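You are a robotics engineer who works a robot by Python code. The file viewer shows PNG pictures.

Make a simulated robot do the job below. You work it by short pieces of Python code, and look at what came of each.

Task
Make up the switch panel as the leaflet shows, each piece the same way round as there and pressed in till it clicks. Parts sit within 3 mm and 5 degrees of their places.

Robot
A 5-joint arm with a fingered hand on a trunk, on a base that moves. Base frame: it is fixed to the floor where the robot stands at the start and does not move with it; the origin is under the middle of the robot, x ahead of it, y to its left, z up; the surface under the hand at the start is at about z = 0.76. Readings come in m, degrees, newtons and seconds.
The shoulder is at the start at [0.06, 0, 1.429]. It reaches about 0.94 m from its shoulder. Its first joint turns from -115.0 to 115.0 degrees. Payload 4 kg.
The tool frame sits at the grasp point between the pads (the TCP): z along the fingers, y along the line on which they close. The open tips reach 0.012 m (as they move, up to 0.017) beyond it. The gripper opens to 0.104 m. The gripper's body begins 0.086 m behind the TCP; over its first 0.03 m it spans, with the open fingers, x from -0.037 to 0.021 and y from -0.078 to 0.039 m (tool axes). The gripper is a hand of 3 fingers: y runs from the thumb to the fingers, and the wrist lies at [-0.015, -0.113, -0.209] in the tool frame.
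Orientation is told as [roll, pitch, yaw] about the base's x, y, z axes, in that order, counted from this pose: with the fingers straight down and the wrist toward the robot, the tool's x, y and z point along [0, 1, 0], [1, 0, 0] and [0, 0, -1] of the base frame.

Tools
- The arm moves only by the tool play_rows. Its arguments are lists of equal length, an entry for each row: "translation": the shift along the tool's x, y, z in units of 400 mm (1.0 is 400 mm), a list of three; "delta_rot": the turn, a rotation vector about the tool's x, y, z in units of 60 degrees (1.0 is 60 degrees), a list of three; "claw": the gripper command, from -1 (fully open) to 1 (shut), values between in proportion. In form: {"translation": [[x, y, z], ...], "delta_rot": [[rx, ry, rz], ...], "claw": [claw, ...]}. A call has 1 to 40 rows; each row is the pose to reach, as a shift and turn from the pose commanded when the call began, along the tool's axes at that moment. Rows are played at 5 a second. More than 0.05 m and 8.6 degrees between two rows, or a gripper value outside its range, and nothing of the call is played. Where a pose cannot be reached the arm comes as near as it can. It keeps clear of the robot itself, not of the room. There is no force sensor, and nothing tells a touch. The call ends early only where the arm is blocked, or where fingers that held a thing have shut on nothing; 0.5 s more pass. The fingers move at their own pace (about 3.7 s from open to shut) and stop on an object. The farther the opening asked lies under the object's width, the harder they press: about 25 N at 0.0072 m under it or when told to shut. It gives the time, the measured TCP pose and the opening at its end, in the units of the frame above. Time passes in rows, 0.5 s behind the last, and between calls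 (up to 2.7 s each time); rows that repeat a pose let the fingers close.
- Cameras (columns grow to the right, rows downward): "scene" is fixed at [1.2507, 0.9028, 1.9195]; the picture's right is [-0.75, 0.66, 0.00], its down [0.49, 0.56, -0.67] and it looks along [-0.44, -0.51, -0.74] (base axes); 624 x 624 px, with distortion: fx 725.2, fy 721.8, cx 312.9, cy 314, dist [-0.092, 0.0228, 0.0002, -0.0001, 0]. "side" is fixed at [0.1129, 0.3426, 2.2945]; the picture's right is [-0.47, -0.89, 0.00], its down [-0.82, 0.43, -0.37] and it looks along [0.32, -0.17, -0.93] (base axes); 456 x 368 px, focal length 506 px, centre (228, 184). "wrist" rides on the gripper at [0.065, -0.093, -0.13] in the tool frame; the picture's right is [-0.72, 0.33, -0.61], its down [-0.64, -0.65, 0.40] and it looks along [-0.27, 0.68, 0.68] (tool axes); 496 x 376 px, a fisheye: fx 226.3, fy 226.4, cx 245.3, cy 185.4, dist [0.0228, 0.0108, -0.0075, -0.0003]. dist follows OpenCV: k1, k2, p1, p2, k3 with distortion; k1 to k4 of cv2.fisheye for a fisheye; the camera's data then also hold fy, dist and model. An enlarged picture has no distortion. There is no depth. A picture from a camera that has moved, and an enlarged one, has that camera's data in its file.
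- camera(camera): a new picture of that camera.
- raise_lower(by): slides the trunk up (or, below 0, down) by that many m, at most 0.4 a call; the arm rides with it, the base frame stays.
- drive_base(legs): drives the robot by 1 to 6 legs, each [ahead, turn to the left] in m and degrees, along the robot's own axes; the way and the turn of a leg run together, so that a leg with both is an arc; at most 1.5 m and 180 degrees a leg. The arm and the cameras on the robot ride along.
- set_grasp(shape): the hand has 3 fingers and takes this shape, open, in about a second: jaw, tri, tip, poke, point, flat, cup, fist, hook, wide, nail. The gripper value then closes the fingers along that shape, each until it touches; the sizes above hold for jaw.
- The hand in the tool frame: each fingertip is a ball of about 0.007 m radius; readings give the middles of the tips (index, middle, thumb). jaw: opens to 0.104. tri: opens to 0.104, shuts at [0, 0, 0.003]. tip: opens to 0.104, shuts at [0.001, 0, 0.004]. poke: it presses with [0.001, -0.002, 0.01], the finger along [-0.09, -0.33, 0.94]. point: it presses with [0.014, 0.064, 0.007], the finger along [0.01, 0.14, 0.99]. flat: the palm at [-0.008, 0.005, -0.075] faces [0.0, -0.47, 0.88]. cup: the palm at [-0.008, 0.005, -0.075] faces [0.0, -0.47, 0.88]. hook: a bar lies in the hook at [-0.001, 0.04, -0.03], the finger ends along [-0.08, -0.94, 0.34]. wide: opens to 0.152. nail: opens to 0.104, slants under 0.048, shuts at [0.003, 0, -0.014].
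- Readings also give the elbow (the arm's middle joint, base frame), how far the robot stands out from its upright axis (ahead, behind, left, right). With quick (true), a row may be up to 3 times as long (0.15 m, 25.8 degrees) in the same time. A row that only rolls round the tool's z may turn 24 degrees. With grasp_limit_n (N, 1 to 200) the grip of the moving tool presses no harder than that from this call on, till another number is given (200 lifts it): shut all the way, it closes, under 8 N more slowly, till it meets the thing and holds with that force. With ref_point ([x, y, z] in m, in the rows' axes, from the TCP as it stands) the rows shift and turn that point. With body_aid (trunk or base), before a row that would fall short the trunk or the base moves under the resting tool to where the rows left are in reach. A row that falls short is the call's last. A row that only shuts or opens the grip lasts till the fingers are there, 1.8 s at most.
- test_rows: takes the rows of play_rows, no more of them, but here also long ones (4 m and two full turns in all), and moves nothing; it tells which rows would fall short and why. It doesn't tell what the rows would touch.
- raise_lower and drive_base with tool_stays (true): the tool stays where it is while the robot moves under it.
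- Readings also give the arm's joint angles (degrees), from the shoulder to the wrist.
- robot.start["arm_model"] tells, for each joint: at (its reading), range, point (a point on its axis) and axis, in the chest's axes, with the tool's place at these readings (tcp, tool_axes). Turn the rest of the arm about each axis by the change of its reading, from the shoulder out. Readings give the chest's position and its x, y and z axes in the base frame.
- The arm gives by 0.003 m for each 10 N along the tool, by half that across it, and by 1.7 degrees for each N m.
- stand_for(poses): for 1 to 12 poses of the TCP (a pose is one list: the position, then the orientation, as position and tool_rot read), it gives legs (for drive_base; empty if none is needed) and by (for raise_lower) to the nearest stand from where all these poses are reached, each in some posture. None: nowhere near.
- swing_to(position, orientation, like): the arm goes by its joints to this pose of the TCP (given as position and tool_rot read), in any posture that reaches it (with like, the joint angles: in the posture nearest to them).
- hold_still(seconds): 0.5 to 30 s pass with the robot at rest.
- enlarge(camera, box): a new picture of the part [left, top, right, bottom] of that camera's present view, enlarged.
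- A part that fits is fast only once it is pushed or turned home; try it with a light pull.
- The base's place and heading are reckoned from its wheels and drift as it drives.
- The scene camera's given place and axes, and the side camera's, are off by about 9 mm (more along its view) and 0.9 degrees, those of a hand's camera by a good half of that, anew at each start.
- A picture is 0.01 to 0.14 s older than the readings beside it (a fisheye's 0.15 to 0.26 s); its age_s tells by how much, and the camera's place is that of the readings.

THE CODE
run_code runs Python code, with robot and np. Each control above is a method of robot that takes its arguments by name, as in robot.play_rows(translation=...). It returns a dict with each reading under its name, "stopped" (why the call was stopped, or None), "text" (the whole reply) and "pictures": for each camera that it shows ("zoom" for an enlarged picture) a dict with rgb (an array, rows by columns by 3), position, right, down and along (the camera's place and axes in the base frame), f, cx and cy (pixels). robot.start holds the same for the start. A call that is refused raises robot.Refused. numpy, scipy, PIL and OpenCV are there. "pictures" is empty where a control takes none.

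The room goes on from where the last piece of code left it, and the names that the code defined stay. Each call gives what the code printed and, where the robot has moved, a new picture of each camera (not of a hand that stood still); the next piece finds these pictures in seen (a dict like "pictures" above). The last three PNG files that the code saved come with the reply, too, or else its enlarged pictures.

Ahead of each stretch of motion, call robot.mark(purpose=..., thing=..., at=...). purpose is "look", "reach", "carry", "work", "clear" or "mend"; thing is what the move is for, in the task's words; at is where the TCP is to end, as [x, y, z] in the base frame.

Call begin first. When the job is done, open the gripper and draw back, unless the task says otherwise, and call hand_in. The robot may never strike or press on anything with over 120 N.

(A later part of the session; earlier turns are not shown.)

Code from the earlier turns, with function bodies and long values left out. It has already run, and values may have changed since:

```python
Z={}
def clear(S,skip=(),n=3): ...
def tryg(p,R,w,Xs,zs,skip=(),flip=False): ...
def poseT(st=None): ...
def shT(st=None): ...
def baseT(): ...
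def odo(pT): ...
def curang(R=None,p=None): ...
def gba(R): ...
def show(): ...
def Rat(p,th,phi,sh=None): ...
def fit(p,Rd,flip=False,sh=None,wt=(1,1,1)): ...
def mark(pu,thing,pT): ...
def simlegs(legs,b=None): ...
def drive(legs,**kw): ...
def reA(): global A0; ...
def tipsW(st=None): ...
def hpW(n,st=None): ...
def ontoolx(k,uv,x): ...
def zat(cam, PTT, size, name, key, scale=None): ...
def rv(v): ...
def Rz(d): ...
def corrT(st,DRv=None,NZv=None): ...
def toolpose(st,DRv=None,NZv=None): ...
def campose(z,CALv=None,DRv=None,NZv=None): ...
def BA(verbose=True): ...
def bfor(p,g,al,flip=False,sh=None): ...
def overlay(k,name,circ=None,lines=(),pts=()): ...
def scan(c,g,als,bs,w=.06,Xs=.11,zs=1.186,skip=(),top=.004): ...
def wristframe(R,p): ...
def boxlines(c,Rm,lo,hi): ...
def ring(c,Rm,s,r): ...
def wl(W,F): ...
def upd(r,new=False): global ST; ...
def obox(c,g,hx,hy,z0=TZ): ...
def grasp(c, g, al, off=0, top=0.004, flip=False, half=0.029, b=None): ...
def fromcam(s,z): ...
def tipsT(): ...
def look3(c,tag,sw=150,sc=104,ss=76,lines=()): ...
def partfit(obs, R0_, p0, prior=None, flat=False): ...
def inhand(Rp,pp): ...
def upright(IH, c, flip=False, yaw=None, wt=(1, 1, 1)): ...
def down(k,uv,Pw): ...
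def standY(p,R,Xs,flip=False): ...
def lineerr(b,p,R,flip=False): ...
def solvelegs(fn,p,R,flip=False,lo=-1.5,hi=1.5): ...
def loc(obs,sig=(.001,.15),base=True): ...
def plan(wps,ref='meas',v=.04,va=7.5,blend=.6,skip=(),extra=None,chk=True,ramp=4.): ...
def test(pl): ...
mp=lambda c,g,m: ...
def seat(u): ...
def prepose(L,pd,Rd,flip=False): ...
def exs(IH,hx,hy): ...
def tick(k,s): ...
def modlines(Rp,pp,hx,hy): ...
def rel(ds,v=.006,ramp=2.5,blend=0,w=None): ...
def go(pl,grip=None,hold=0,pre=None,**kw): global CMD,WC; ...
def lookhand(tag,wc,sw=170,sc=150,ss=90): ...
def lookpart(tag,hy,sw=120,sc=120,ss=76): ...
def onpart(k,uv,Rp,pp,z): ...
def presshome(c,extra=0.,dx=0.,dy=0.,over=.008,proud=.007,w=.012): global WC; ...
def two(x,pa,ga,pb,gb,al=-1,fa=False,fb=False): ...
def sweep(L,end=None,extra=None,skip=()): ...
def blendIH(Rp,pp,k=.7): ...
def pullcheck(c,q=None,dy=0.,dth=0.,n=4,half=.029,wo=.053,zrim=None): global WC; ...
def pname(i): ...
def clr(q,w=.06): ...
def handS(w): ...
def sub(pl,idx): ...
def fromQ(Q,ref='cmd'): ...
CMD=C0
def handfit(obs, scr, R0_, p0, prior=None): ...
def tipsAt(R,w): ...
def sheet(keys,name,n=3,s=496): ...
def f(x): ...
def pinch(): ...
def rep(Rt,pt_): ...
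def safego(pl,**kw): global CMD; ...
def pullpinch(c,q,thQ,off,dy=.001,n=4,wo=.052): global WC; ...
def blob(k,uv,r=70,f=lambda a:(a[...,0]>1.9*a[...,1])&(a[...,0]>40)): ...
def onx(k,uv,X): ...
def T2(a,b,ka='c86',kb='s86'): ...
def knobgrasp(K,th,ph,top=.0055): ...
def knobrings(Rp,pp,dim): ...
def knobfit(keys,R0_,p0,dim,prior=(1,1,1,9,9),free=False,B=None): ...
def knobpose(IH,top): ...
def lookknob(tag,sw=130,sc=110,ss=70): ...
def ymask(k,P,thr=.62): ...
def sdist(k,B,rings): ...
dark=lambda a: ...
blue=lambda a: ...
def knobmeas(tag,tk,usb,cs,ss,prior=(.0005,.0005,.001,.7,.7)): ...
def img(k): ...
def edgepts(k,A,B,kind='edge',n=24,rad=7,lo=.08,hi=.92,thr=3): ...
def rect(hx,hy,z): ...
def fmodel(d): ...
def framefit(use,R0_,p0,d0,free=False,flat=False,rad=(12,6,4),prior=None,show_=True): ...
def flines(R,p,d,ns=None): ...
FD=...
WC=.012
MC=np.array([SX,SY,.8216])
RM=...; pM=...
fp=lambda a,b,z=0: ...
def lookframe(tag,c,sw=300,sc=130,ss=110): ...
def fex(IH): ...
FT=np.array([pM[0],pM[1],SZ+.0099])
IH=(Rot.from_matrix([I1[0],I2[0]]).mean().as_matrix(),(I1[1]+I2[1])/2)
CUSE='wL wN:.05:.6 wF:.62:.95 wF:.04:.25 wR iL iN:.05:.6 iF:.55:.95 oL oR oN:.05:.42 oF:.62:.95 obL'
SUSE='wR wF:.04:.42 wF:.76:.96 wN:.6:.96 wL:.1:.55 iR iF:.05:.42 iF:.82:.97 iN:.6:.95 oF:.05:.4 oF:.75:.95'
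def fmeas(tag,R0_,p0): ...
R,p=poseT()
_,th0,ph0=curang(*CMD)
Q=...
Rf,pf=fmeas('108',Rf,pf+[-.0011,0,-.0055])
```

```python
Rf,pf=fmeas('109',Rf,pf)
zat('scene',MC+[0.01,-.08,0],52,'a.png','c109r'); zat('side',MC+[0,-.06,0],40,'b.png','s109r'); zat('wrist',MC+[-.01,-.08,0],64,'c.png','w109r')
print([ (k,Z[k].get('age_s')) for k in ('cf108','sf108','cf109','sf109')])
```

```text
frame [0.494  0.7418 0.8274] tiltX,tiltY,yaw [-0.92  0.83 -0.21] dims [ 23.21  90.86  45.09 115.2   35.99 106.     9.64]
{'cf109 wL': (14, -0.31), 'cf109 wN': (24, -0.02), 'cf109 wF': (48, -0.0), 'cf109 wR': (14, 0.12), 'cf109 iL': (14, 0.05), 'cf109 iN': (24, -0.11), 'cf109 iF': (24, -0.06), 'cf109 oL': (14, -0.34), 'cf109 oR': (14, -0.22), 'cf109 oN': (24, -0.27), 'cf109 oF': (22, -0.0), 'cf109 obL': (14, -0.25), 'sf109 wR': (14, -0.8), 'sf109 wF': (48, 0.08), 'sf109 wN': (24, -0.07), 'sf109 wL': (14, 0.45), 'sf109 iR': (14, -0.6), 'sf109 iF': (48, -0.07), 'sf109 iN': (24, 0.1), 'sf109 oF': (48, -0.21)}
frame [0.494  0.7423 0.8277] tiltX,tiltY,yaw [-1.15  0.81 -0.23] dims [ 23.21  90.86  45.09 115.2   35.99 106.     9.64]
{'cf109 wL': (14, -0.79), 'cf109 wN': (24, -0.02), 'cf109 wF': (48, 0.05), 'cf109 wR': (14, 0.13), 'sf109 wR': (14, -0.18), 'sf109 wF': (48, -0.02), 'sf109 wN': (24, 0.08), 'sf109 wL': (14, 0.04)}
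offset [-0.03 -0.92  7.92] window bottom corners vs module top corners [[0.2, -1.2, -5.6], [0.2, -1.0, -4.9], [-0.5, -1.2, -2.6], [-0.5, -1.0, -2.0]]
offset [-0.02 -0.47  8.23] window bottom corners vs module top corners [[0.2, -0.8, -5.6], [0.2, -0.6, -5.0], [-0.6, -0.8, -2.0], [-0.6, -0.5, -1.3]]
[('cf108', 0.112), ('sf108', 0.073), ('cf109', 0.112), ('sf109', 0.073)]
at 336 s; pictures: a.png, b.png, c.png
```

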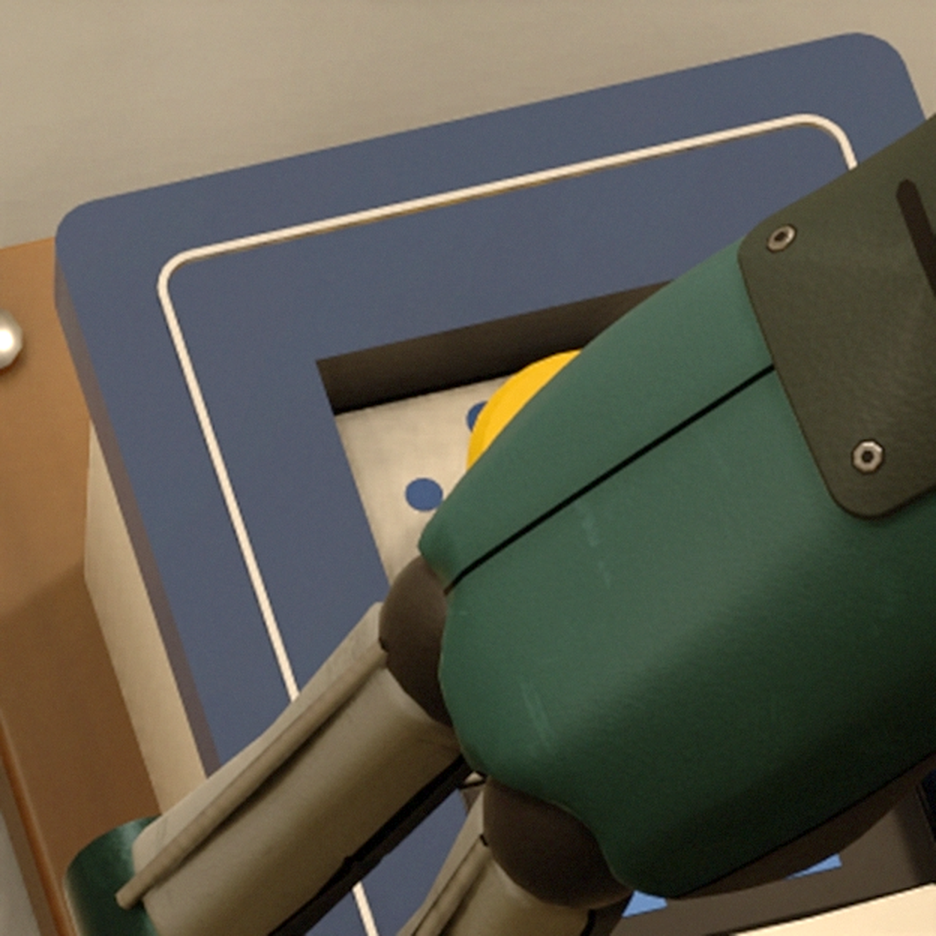

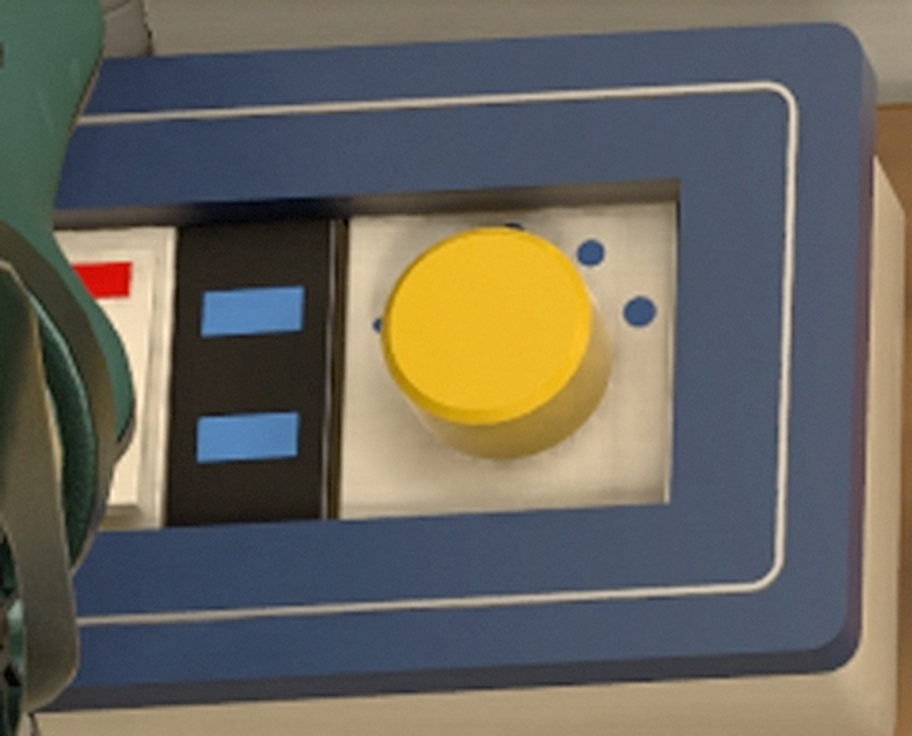

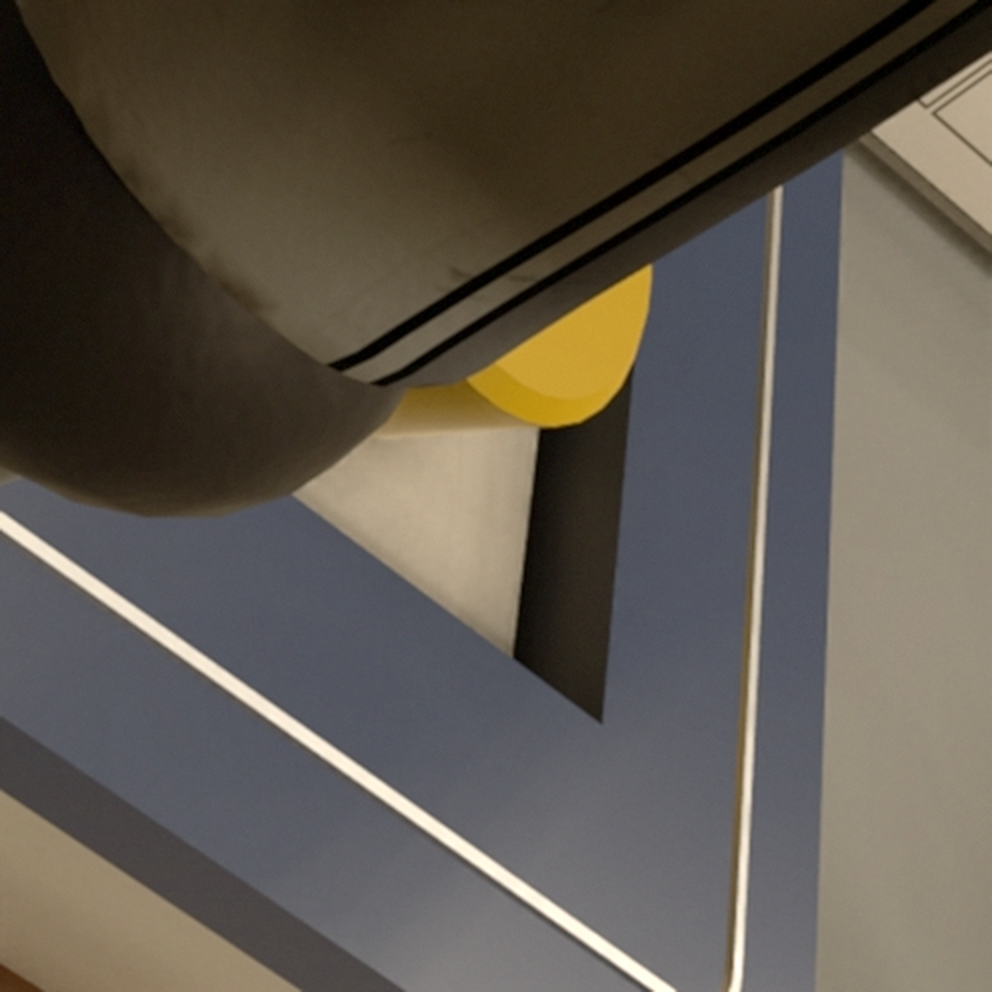

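```python
go(rel([[.0002,.0004,-.001],[.0002,.0004,-.007]],v=.002),hold=1)
Rf,pf=fmeas('110',np.eye(3),FT+[0,0,.0015])
overlay('cf110','a.png',None,flines(Rf,pf,FD,('i',))); overlay('sf110','b.png',None,flines(Rf,pf,FD,('i',)))
```

```text
t 337.1 stop None p [0.4942 0.744  0.8208] g,b,al [-0.17  1.53 -0.72] w 0.0846 q [-90.1, 40.3, 0.0, 116.5, 0.0, -13.0, 2.2] base [ -0.0387   0.7746 -88.5016] sh [-0.0388  0.7135  1.1066]
err mm [-0.8 -1.6  1.4] deg [ 0.18 -0.14 -0.  ]
frame [0.4938 0.7432 0.8214] tiltX,tiltY,yaw [-0.13  0.38 -0.22] dims [ 23.21  90.86  45.09 115.2   35.99 106.     9.64]
{'cf110 wL': (14, -0.14), 'cf110 wN': (24, -0.03), 'cf110 wF': (48, -0.03), 'cf110 wR': (14, 0.13), 'cf110 iN': (16, -0.86), 'cf110 iF': (12, -0.8), 'cf110 oL': (14, -0.13), 'cf110 oR': (14, -0.22), 'cf110 oN': (24, -0.28), 'cf110 oF': (24, -0.09), 'cf110 obL': (14, -0.08), 'sf110 wR': (14, -0.11), 'sf110 wF': (48, 0.09), 'sf110 wN': (24, -0.1), 'sf110 wL': (14, -0.02), 'sf110 iR': (14, -0.66), 'sf110 iF': (48, -0.62), 'sf110 iN': (9, -0.03), 'sf110 oF': (48, -0.14)}
frame [0.4938 0.7431 0.8216] tiltX,tiltY,yaw [-0.15  0.3  -0.23] dims [ 23.21  90.86  45.09 115.2   35.99 106.     9.64]
{'cf110 wL': (14, -0.07), 'cf110 wN': (24, -0.02), 'cf110 wF': (48, 0.01), 'cf110 wR': (14, -0.01), 'sf110 wR': (14, -0.11), 'sf110 wF': (48, -0.0), 'sf110 wN': (24, 0.0), 'sf110 wL': (14, -0.02)}
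offset [-0.22  0.39  1.96] window bottom corners vs module top corners [[0.1, 0.3, -10.1], [0.1, 0.5, -9.8], [-0.7, 0.3, -9.7], [-0.7, 0.5, -9.4]]
offset [-0.18  0.37  2.15] window bottom corners vs module top corners [[0.2, 0.2, -9.9], [0.2, 0.4, -9.7], [-0.6, 0.2, -9.4], [-0.6, 0.4, -9.2]]
at 337 s; pictures: scene, wrist, side, a.png, b.png
```

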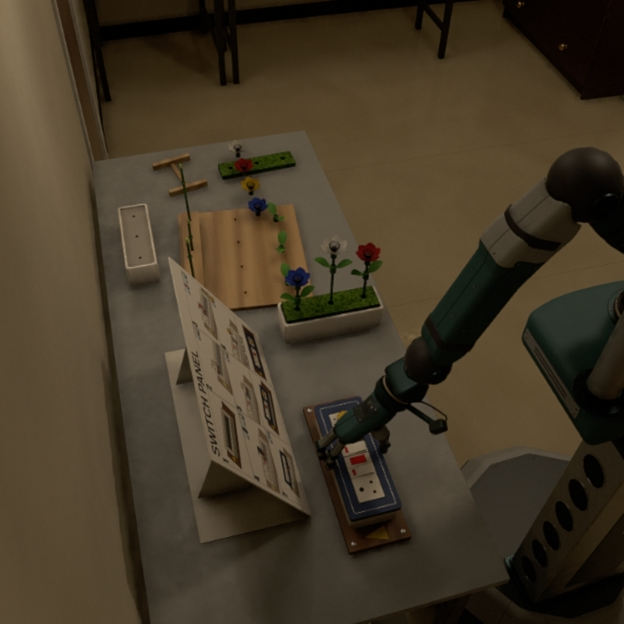

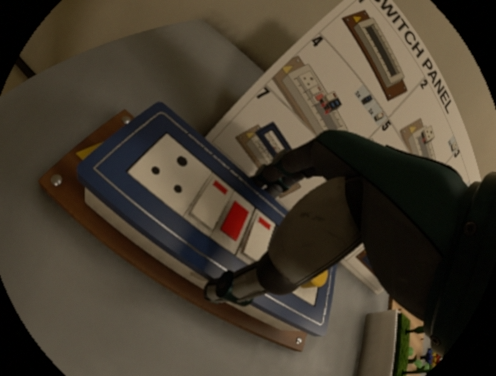

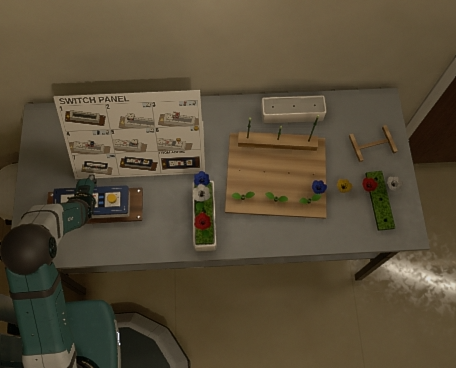

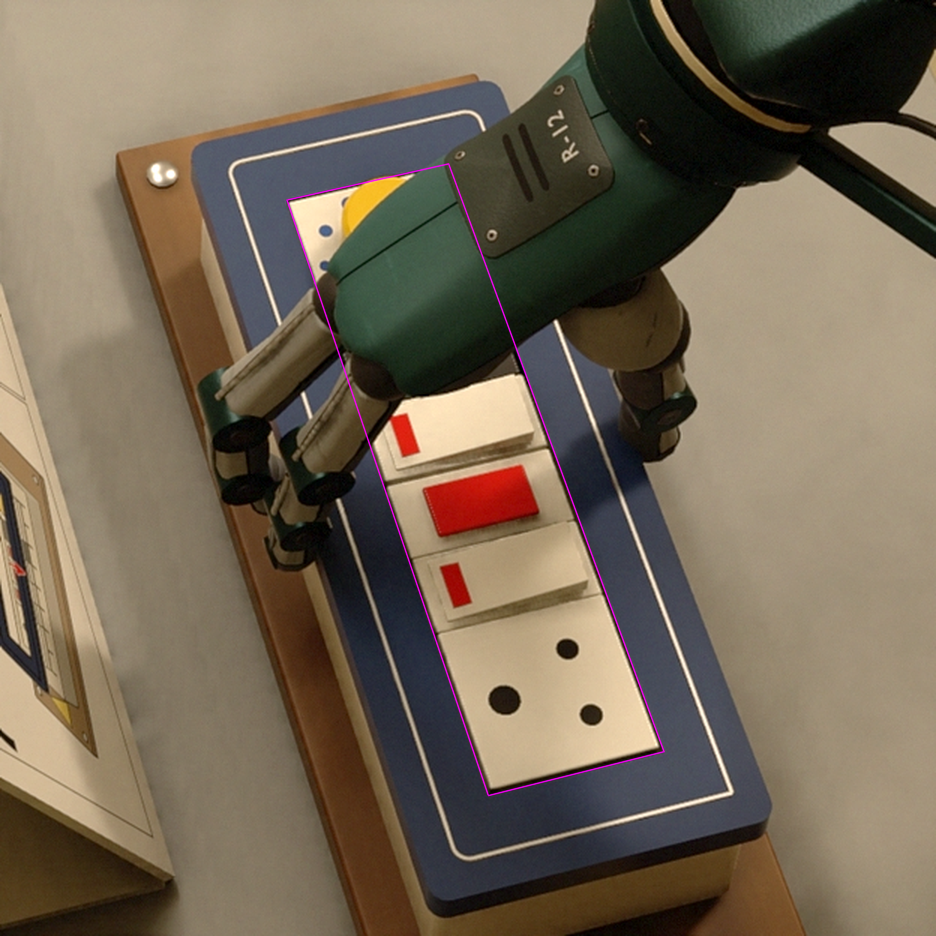

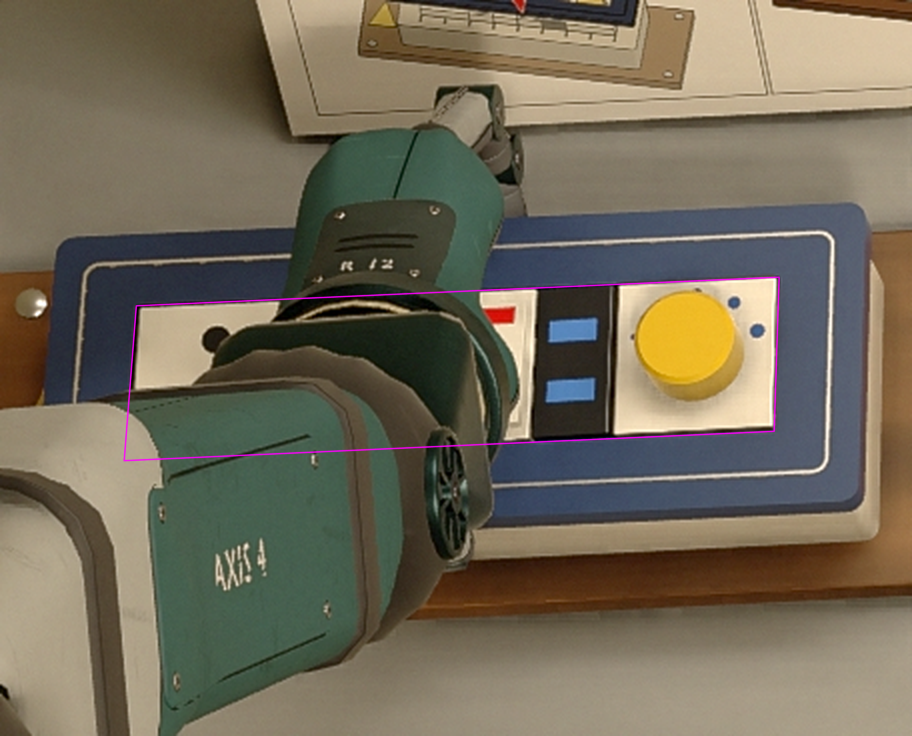

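```python
mark('work','frame',poseT()[1]+[0,0,-.002])
go(rel([[0,0,-.0095]],v=.003),hold=1,grasp_limit_n=25)
CUSE='wL wN:.05:.6 wF:.62:.95 wF:.04:.25 wR oL oR oN:.05:.42 oF:.62:.95 obL'
SUSE='wR wF:.04:.42 wF:.76:.96 wN:.6:.96 wL:.1:.55 oF:.05:.4 oF:.75:.95'
Rf,pf=fmeas('111',np.eye(3),FT)
print((tipsT()-pf)@Rf*1000)
overlay('cf111','a.png'); overlay('sf111','b.png'); zat('wrist',FT+[0,.02,0],300,'c.png','w111');
```

```text
t 338.5 stop None p [0.4959 0.7447 0.8171] g,b,al [-0.2   1.48 -0.32] w 0.0839 q [-90.1, 40.9, 0.0, 116.2, 0.0, -13.7, 2.2] base [ -0.0387   0.7746 -88.5016] sh [-0.0385  0.7129  1.1072]
err mm [ 1.  -0.9  7.1] deg [ 0.12 -0.54 -0.03]
frame [0.494  0.7425 0.82  ] tiltX,tiltY,yaw [ 0.05  0.03 -0.22] dims [ 23.21  90.86  45.09 115.2   35.99 106.     9.64]
{'cf111 wL': (14, -0.07), 'cf111 wN': (24, -0.02), 'cf111 wF': (48, -0.04), 'cf111 wR': (14, 0.07), 'cf111 oL': (14, -0.12), 'cf111 oR': (14, -0.22), 'cf111 oN': (24, -0.27), 'cf111 oF': (24, -0.1), 'cf111 obL': (14, -0.01), 'sf111 wR': (14, -0.19), 'sf111 wF': (48, 0.07), 'sf111 wN': (24, -0.08), 'sf111 wL': (14, -0.02), 'sf111 oF': (48, -0.21)}
frame [0.494  0.7425 0.8202] tiltX,tiltY,yaw [ 0.02 -0.03 -0.21] dims [ 23.21  90.86  45.09 115.2   35.99 106.     9.64]
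{'cf111 wL': (14, -0.06), 'cf111 wN': (24, -0.02), 'cf111 wF': (48, -0.0), 'cf111 wR': (14, -0.01), 'sf111 wR': (14, -0.12), 'sf111 wF': (48, -0.0), 'sf111 wN': (24, 0.01), 'sf111 wL': (14, -0.09)}
offset [ 0.   -0.3   0.56] window bottom corners vs module top corners [[0.4, -0.4, -11.1], [0.4, -0.2, -11.0], [-0.4, -0.4, -11.2], [-0.4, -0.2, -11.2]]
offset [ 0.02 -0.28  0.73] window bottom corners vs module top corners [[0.4, -0.4, -10.9], [0.4, -0.2, -10.9], [-0.3, -0.4, -11.0], [-0.3, -0.2, -11.0]]
[[ 49.9121   7.6896  -8.5673]
 [ 49.5266  -7.968   -6.4551]
 [-48.5749   2.613   -5.991 ]]
at 339 s; pictures: scene, wrist, side, a.png, b.png, c.png
```

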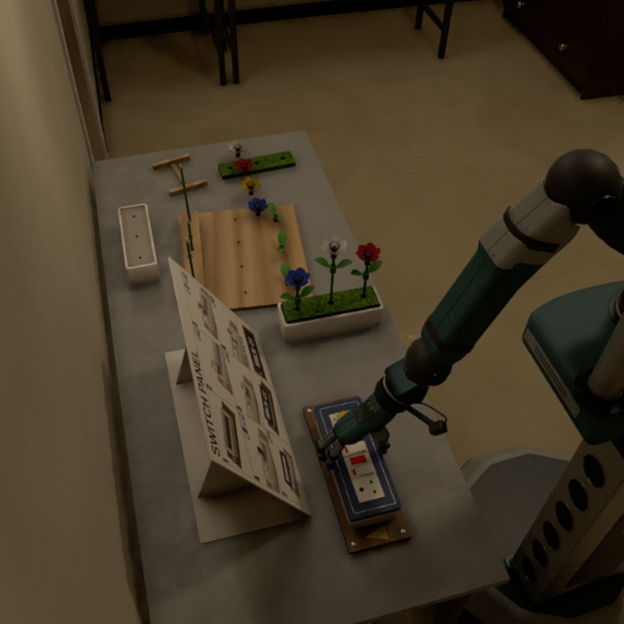

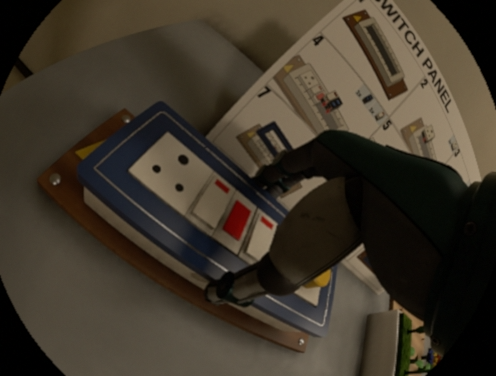

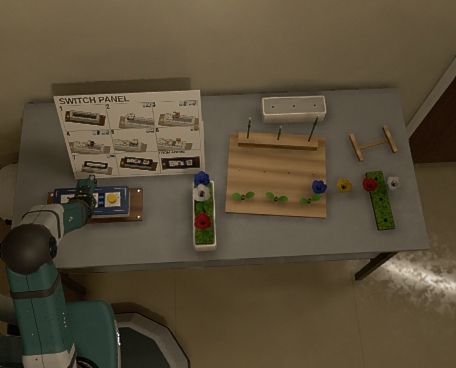

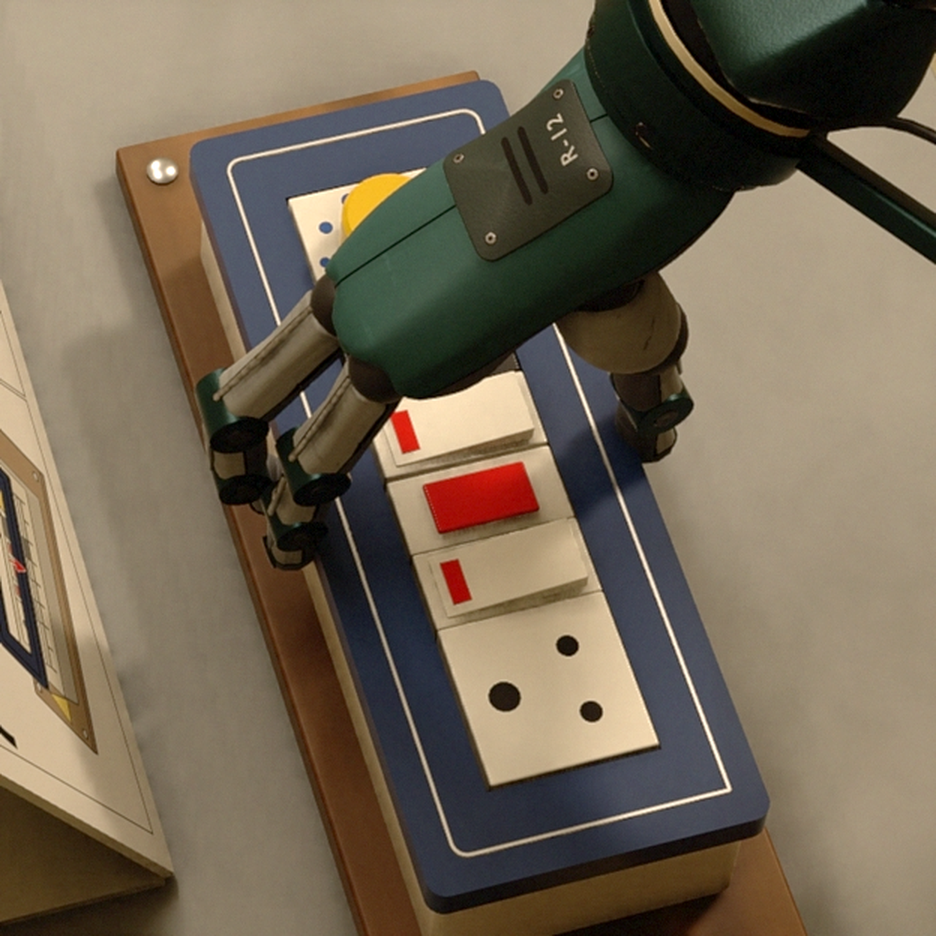

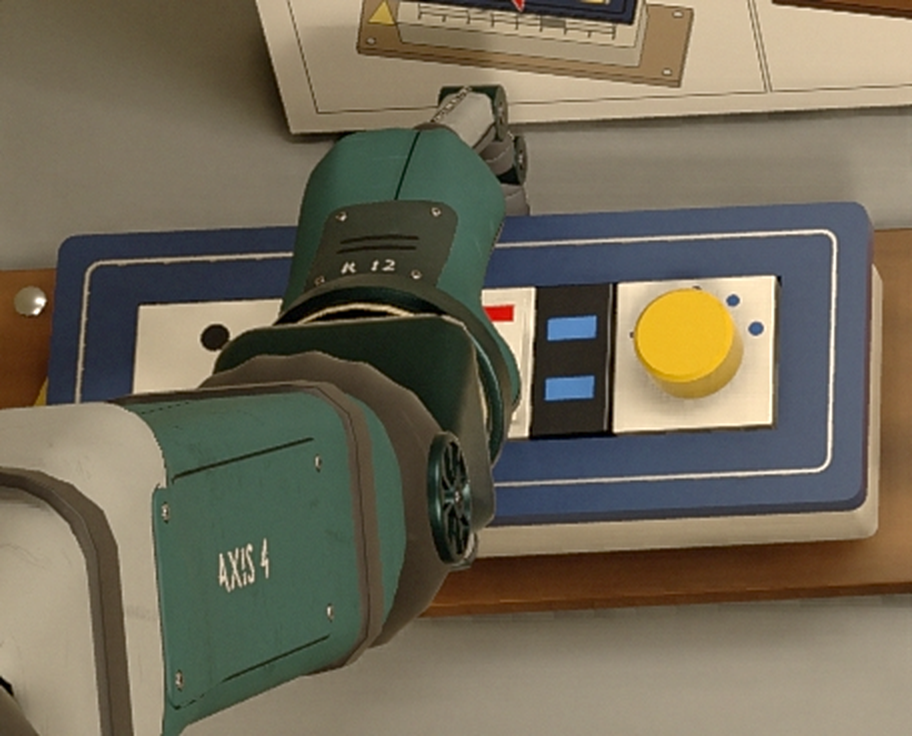

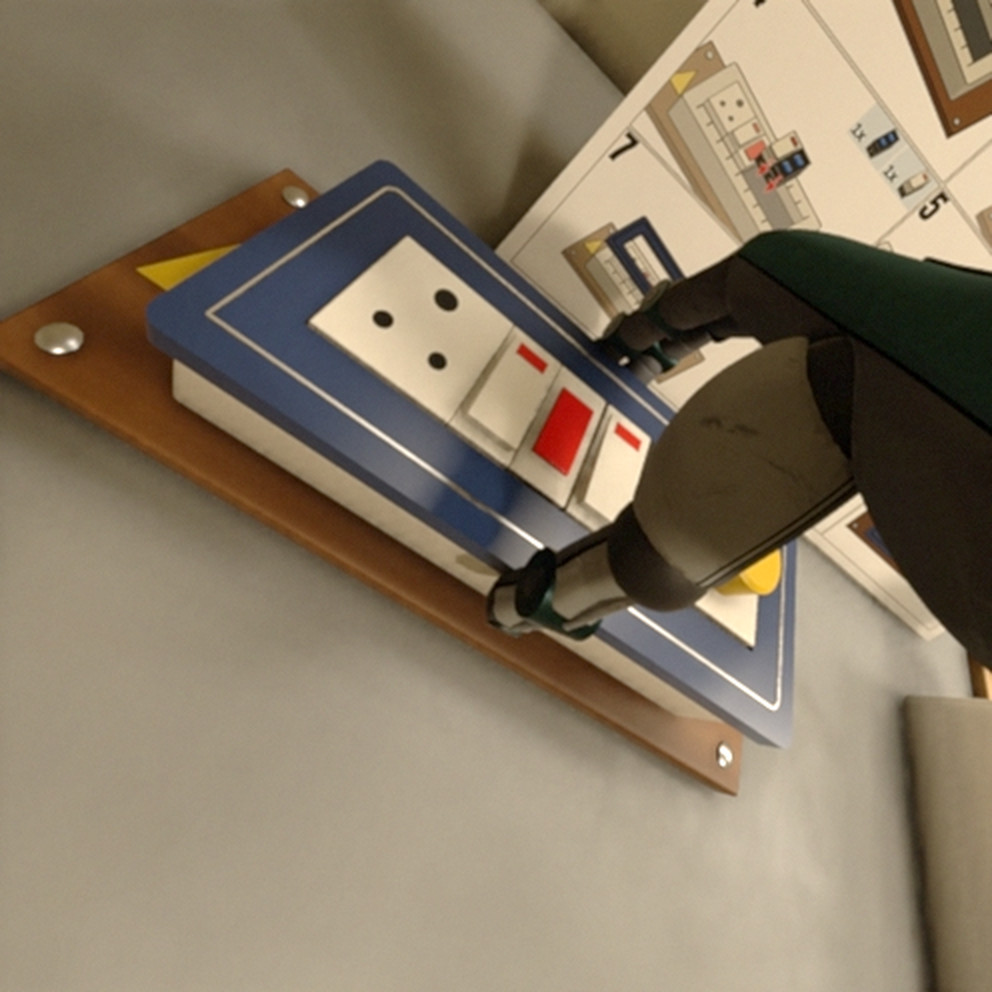

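```python
Rf_h,pf_h=Rf,pf
mark('work','frame',poseT()[1]+[0,0,.004])
go(rel([[0,0,.0122]],v=.004),hold=1,grasp_limit_n=6)
Rf,pf=fmeas('112',np.eye(3),FT)
print((tipsT()-pf)@Rf*1000,(pf-pf_h)*1000)
overlay('cf112','a.png'); overlay('sf112','b.png'); zat('wrist',FT+[0,.02,0],300,'c.png','w112');
```

```text
t 339.9 stop None p [0.4938 0.7436 0.8208] g,b,al [-0.2   1.53 -0.85] w 0.0865 q [-90.1, 40.2, 0.0, 116.6, 0.0, -12.9, 2.2] base [ -0.0388   0.7745 -88.5016] sh [-0.0371  0.713   1.106 ]
err mm [-1.2 -2.  -1.4] deg [ 0.13 -0.01 -0.04]
frame [0.494  0.7425 0.8201] tiltX,tiltY,yaw [ 0.06  0.03 -0.21] dims [ 23.21  90.86  45.09 115.2   35.99 106.     9.64]
{'cf112 wL': (14, -0.07), 'cf112 wN': (24, -0.03), 'cf112 wF': (48, -0.05), 'cf112 wR': (14, 0.08), 'cf112 oL': (14, -0.07), 'cf112 oR': (14, -0.22), 'cf112 oN': (24, -0.28), 'cf112 oF': (23, -0.08), 'cf112 obL': (14, -0.03), 'sf112 wR': (14, -0.18), 'sf112 wF': (48, 0.07), 'sf112 wN': (24, -0.09), 'sf112 wL': (14, -0.0), 'sf112 oF': (48, -0.21)}
frame [0.494  0.7425 0.8202] tiltX,tiltY,yaw [ 0.02 -0.04 -0.21] dims [ 23.21  90.86  45.09 115.2   35.99 106.     9.64]
{'cf112 wL': (14, -0.06), 'cf112 wN': (24, -0.01), 'cf112 wF': (48, 0.0), 'cf112 wR': (14, -0.0), 'sf112 wR': (14, -0.12), 'sf112 wF': (48, -0.0), 'sf112 wN': (24, 0.0), 'sf112 wL': (14, -0.05)}
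offset [ 0.   -0.29  0.58] window bottom corners vs module top corners [[0.4, -0.4, -11.0], [0.4, -0.2, -11.0], [-0.4, -0.4, -11.2], [-0.4, -0.2, -11.2]]
offset [ 0.01 -0.28  0.74] window bottom corners vs module top corners [[0.4, -0.4, -10.9], [0.4, -0.2, -10.9], [-0.3, -0.4, -11.0], [-0.3, -0.2, -11.0]]
[[ 49.6438   7.2747  -4.6686]
 [ 49.3512 -11.2397  -4.3369]
 [-51.5313   0.7339  -2.2765]] [-0.0043  0.0079  0.0134]
at 340 s; pictures: scene, wrist, side, a.png, b.png, c.png
```

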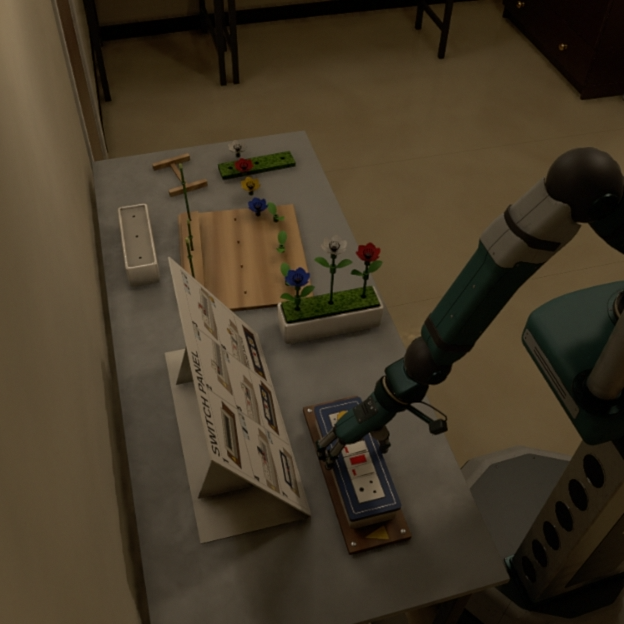

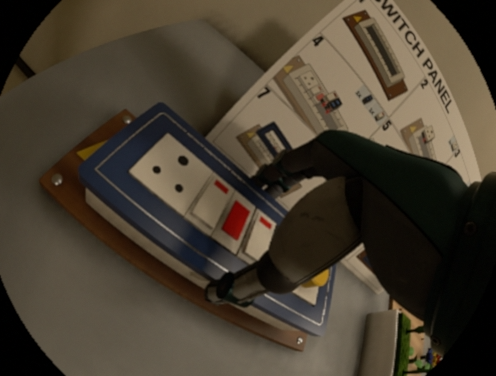

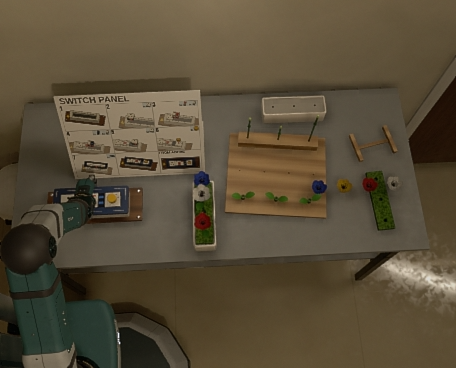

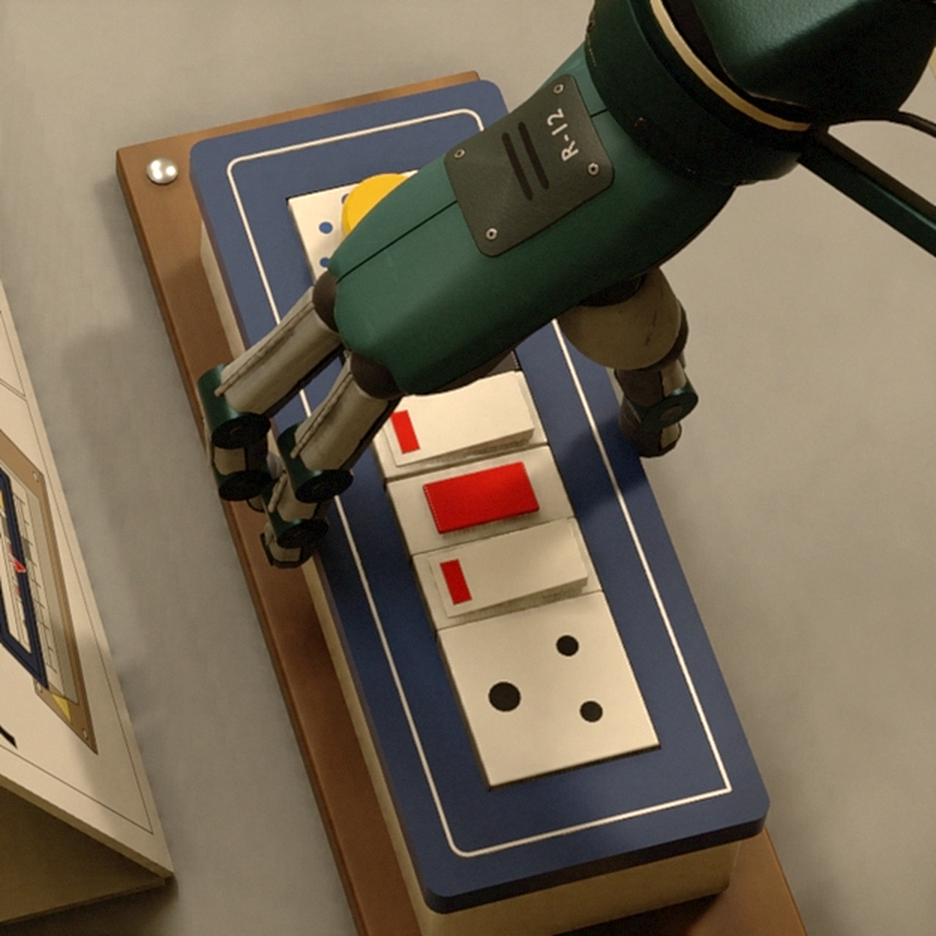

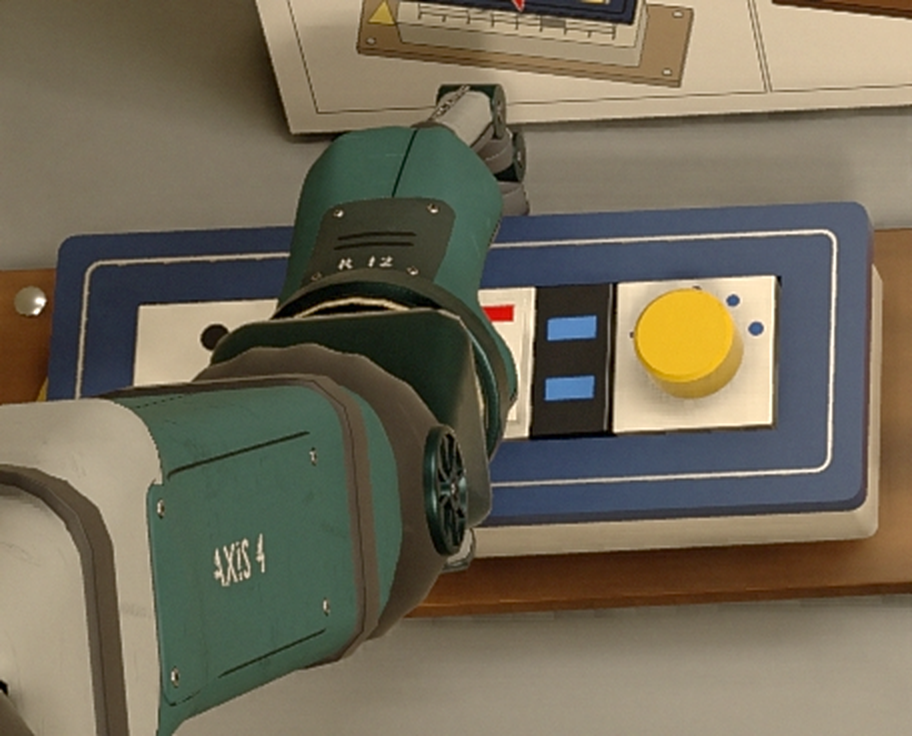

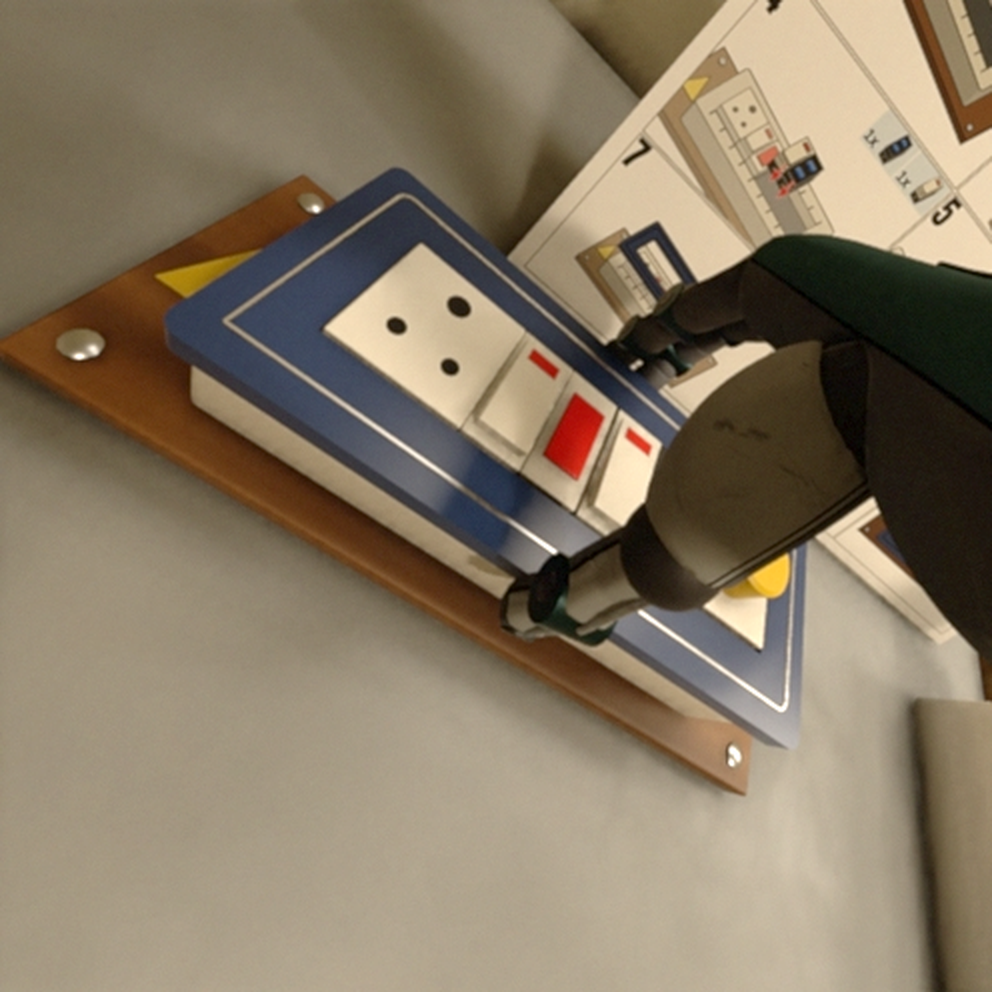

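```python
go(rel([[0,0,.0025]],v=.004))
Rf,pf=fmeas('113',np.eye(3),FT)
print((tipsT()-pf)@Rf*1000,(pf-pf_h)*1000)
overlay('cf113','a.png')
```

```text
t 340.6 stop None p [0.4935 0.7429 0.8207] g,b,al [-0.23  1.52 -1.12] w 0.0866 q [-90.0, 39.9, 0.0, 116.6, 0.0, -12.3, 2.2] base [ -0.0387   0.7746 -88.5016] sh [-0.0367  0.7131  1.106 ]
err mm [-1.4 -2.7 -4. ] deg [ 0.13  0.26 -0.07]
frame [0.494  0.7425 0.8201] tiltX,tiltY,yaw [ 0.06  0.01 -0.21] dims [ 23.21  90.86  45.09 115.2   35.99 106.     9.64]
{'cf113 wL': (14, -0.07), 'cf113 wN': (24, -0.02), 'cf113 wF': (48, -0.04), 'cf113 wR': (14, 0.07), 'cf113 oL': (14, -0.07), 'cf113 oR': (14, -0.24), 'cf113 oN': (24, -0.28), 'cf113 oF': (21, -0.1), 'cf113 obL': (14, -0.06), 'sf113 wR': (14, -0.18), 'sf113 wF': (48, 0.07), 'sf113 wN': (24, -0.08), 'sf113 wL': (14, -0.02), 'sf113 oF': (48, -0.21)}
frame [0.494  0.7425 0.8202] tiltX,tiltY,yaw [ 0.02 -0.04 -0.21] dims [ 23.21  90.86  45.09 115.2   35.99 106.     9.64]
{'cf113 wL': (14, -0.06), 'cf113 wN': (24, -0.02), 'cf113 wF': (48, 0.0), 'cf113 wR': (14, -0.01), 'sf113 wR': (14, -0.12), 'sf113 wF': (48, -0.0), 'sf113 wN': (24, 0.01), 'sf113 wL': (14, -0.08)}
offset [ 0.   -0.29  0.57] window bottom corners vs module top corners [[0.4, -0.4, -11.0], [0.4, -0.2, -11.0], [-0.4, -0.4, -11.2], [-0.4, -0.2, -11.2]]
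offset [ 0.02 -0.28  0.74] window bottom corners vs module top corners [[0.4, -0.4, -10.9], [0.4, -0.2, -10.9], [-0.3, -0.4, -11.0], [-0.3, -0.2, -11.0]]
[[ 49.6419   6.8194  -4.0528]
 [ 50.5213 -11.9697  -4.7505]
 [-50.8112   1.0164  -0.5473]] [-0.0032  0.0042  0.0104]
at 341 s; pictures: scene, wrist, side, a.png
```

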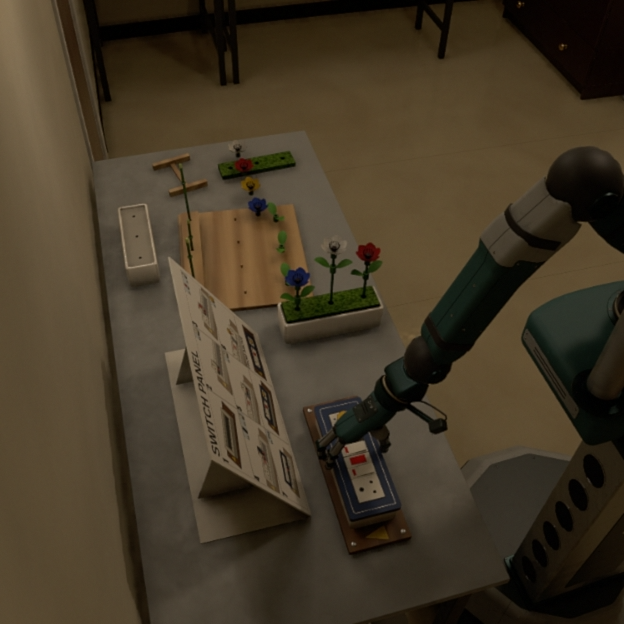

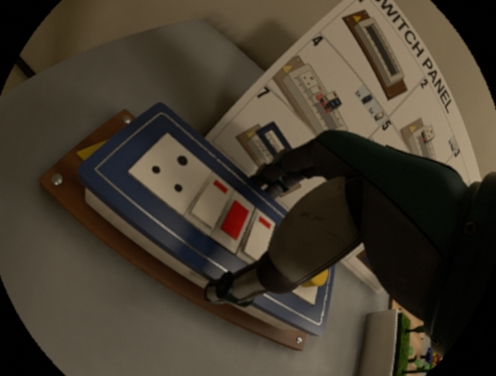

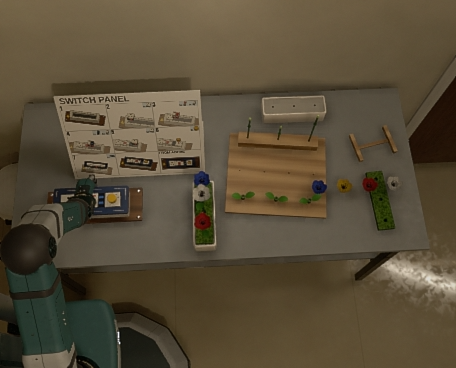

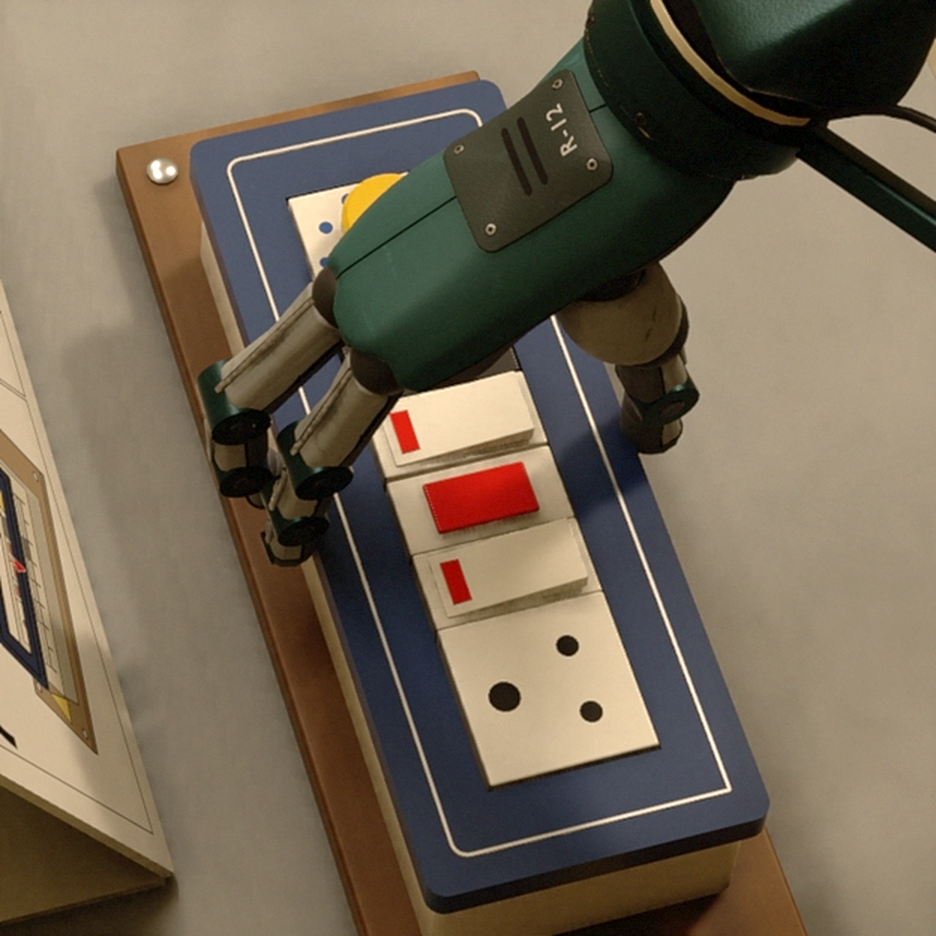

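```python
_,th0,ph0=curang(*CMD); WC=.102
pl=plan([[*(CMD[1]+[0,0,.06]),th0,ph0,.104],[.41,.77,1.01,th0,ph0,.104]],ref='cmd',skip=('socket','housing'))
if test(pl):
    mark('clear','frame',pl['end'][1])
    go(pl,pre=.102)
    zat('scene',FT,140,'a.png','cE'); zat('side',FT+[.05,-.1,0],170,'b.png','sE'); zat('wrist',FT,170,'c.png','wE')
```

```text
9 rows; clearance [((55, 0), 'plate'), ((57, 0), 'knob'), ((58, 0), 'gusset'), ((73, 1), 'leaflet')]
t 343.6 stop None p [0.4117 0.7691 1.0093] g,b,al [ 3.14  1.59 -0.49] w 0.101 q [-93.5, 4.2, 0.0, 130.5, 0.0, 8.9, 2.3] base [ -0.0387   0.7746 -88.5016] sh [-0.0378  0.7132  1.1061]
err mm [ 1.7 -0.9 -0.7] deg [ 0.21 -0.36 -0.13]
at 344 s; pictures: scene, wrist, side, a.png, b.png, c.png
```

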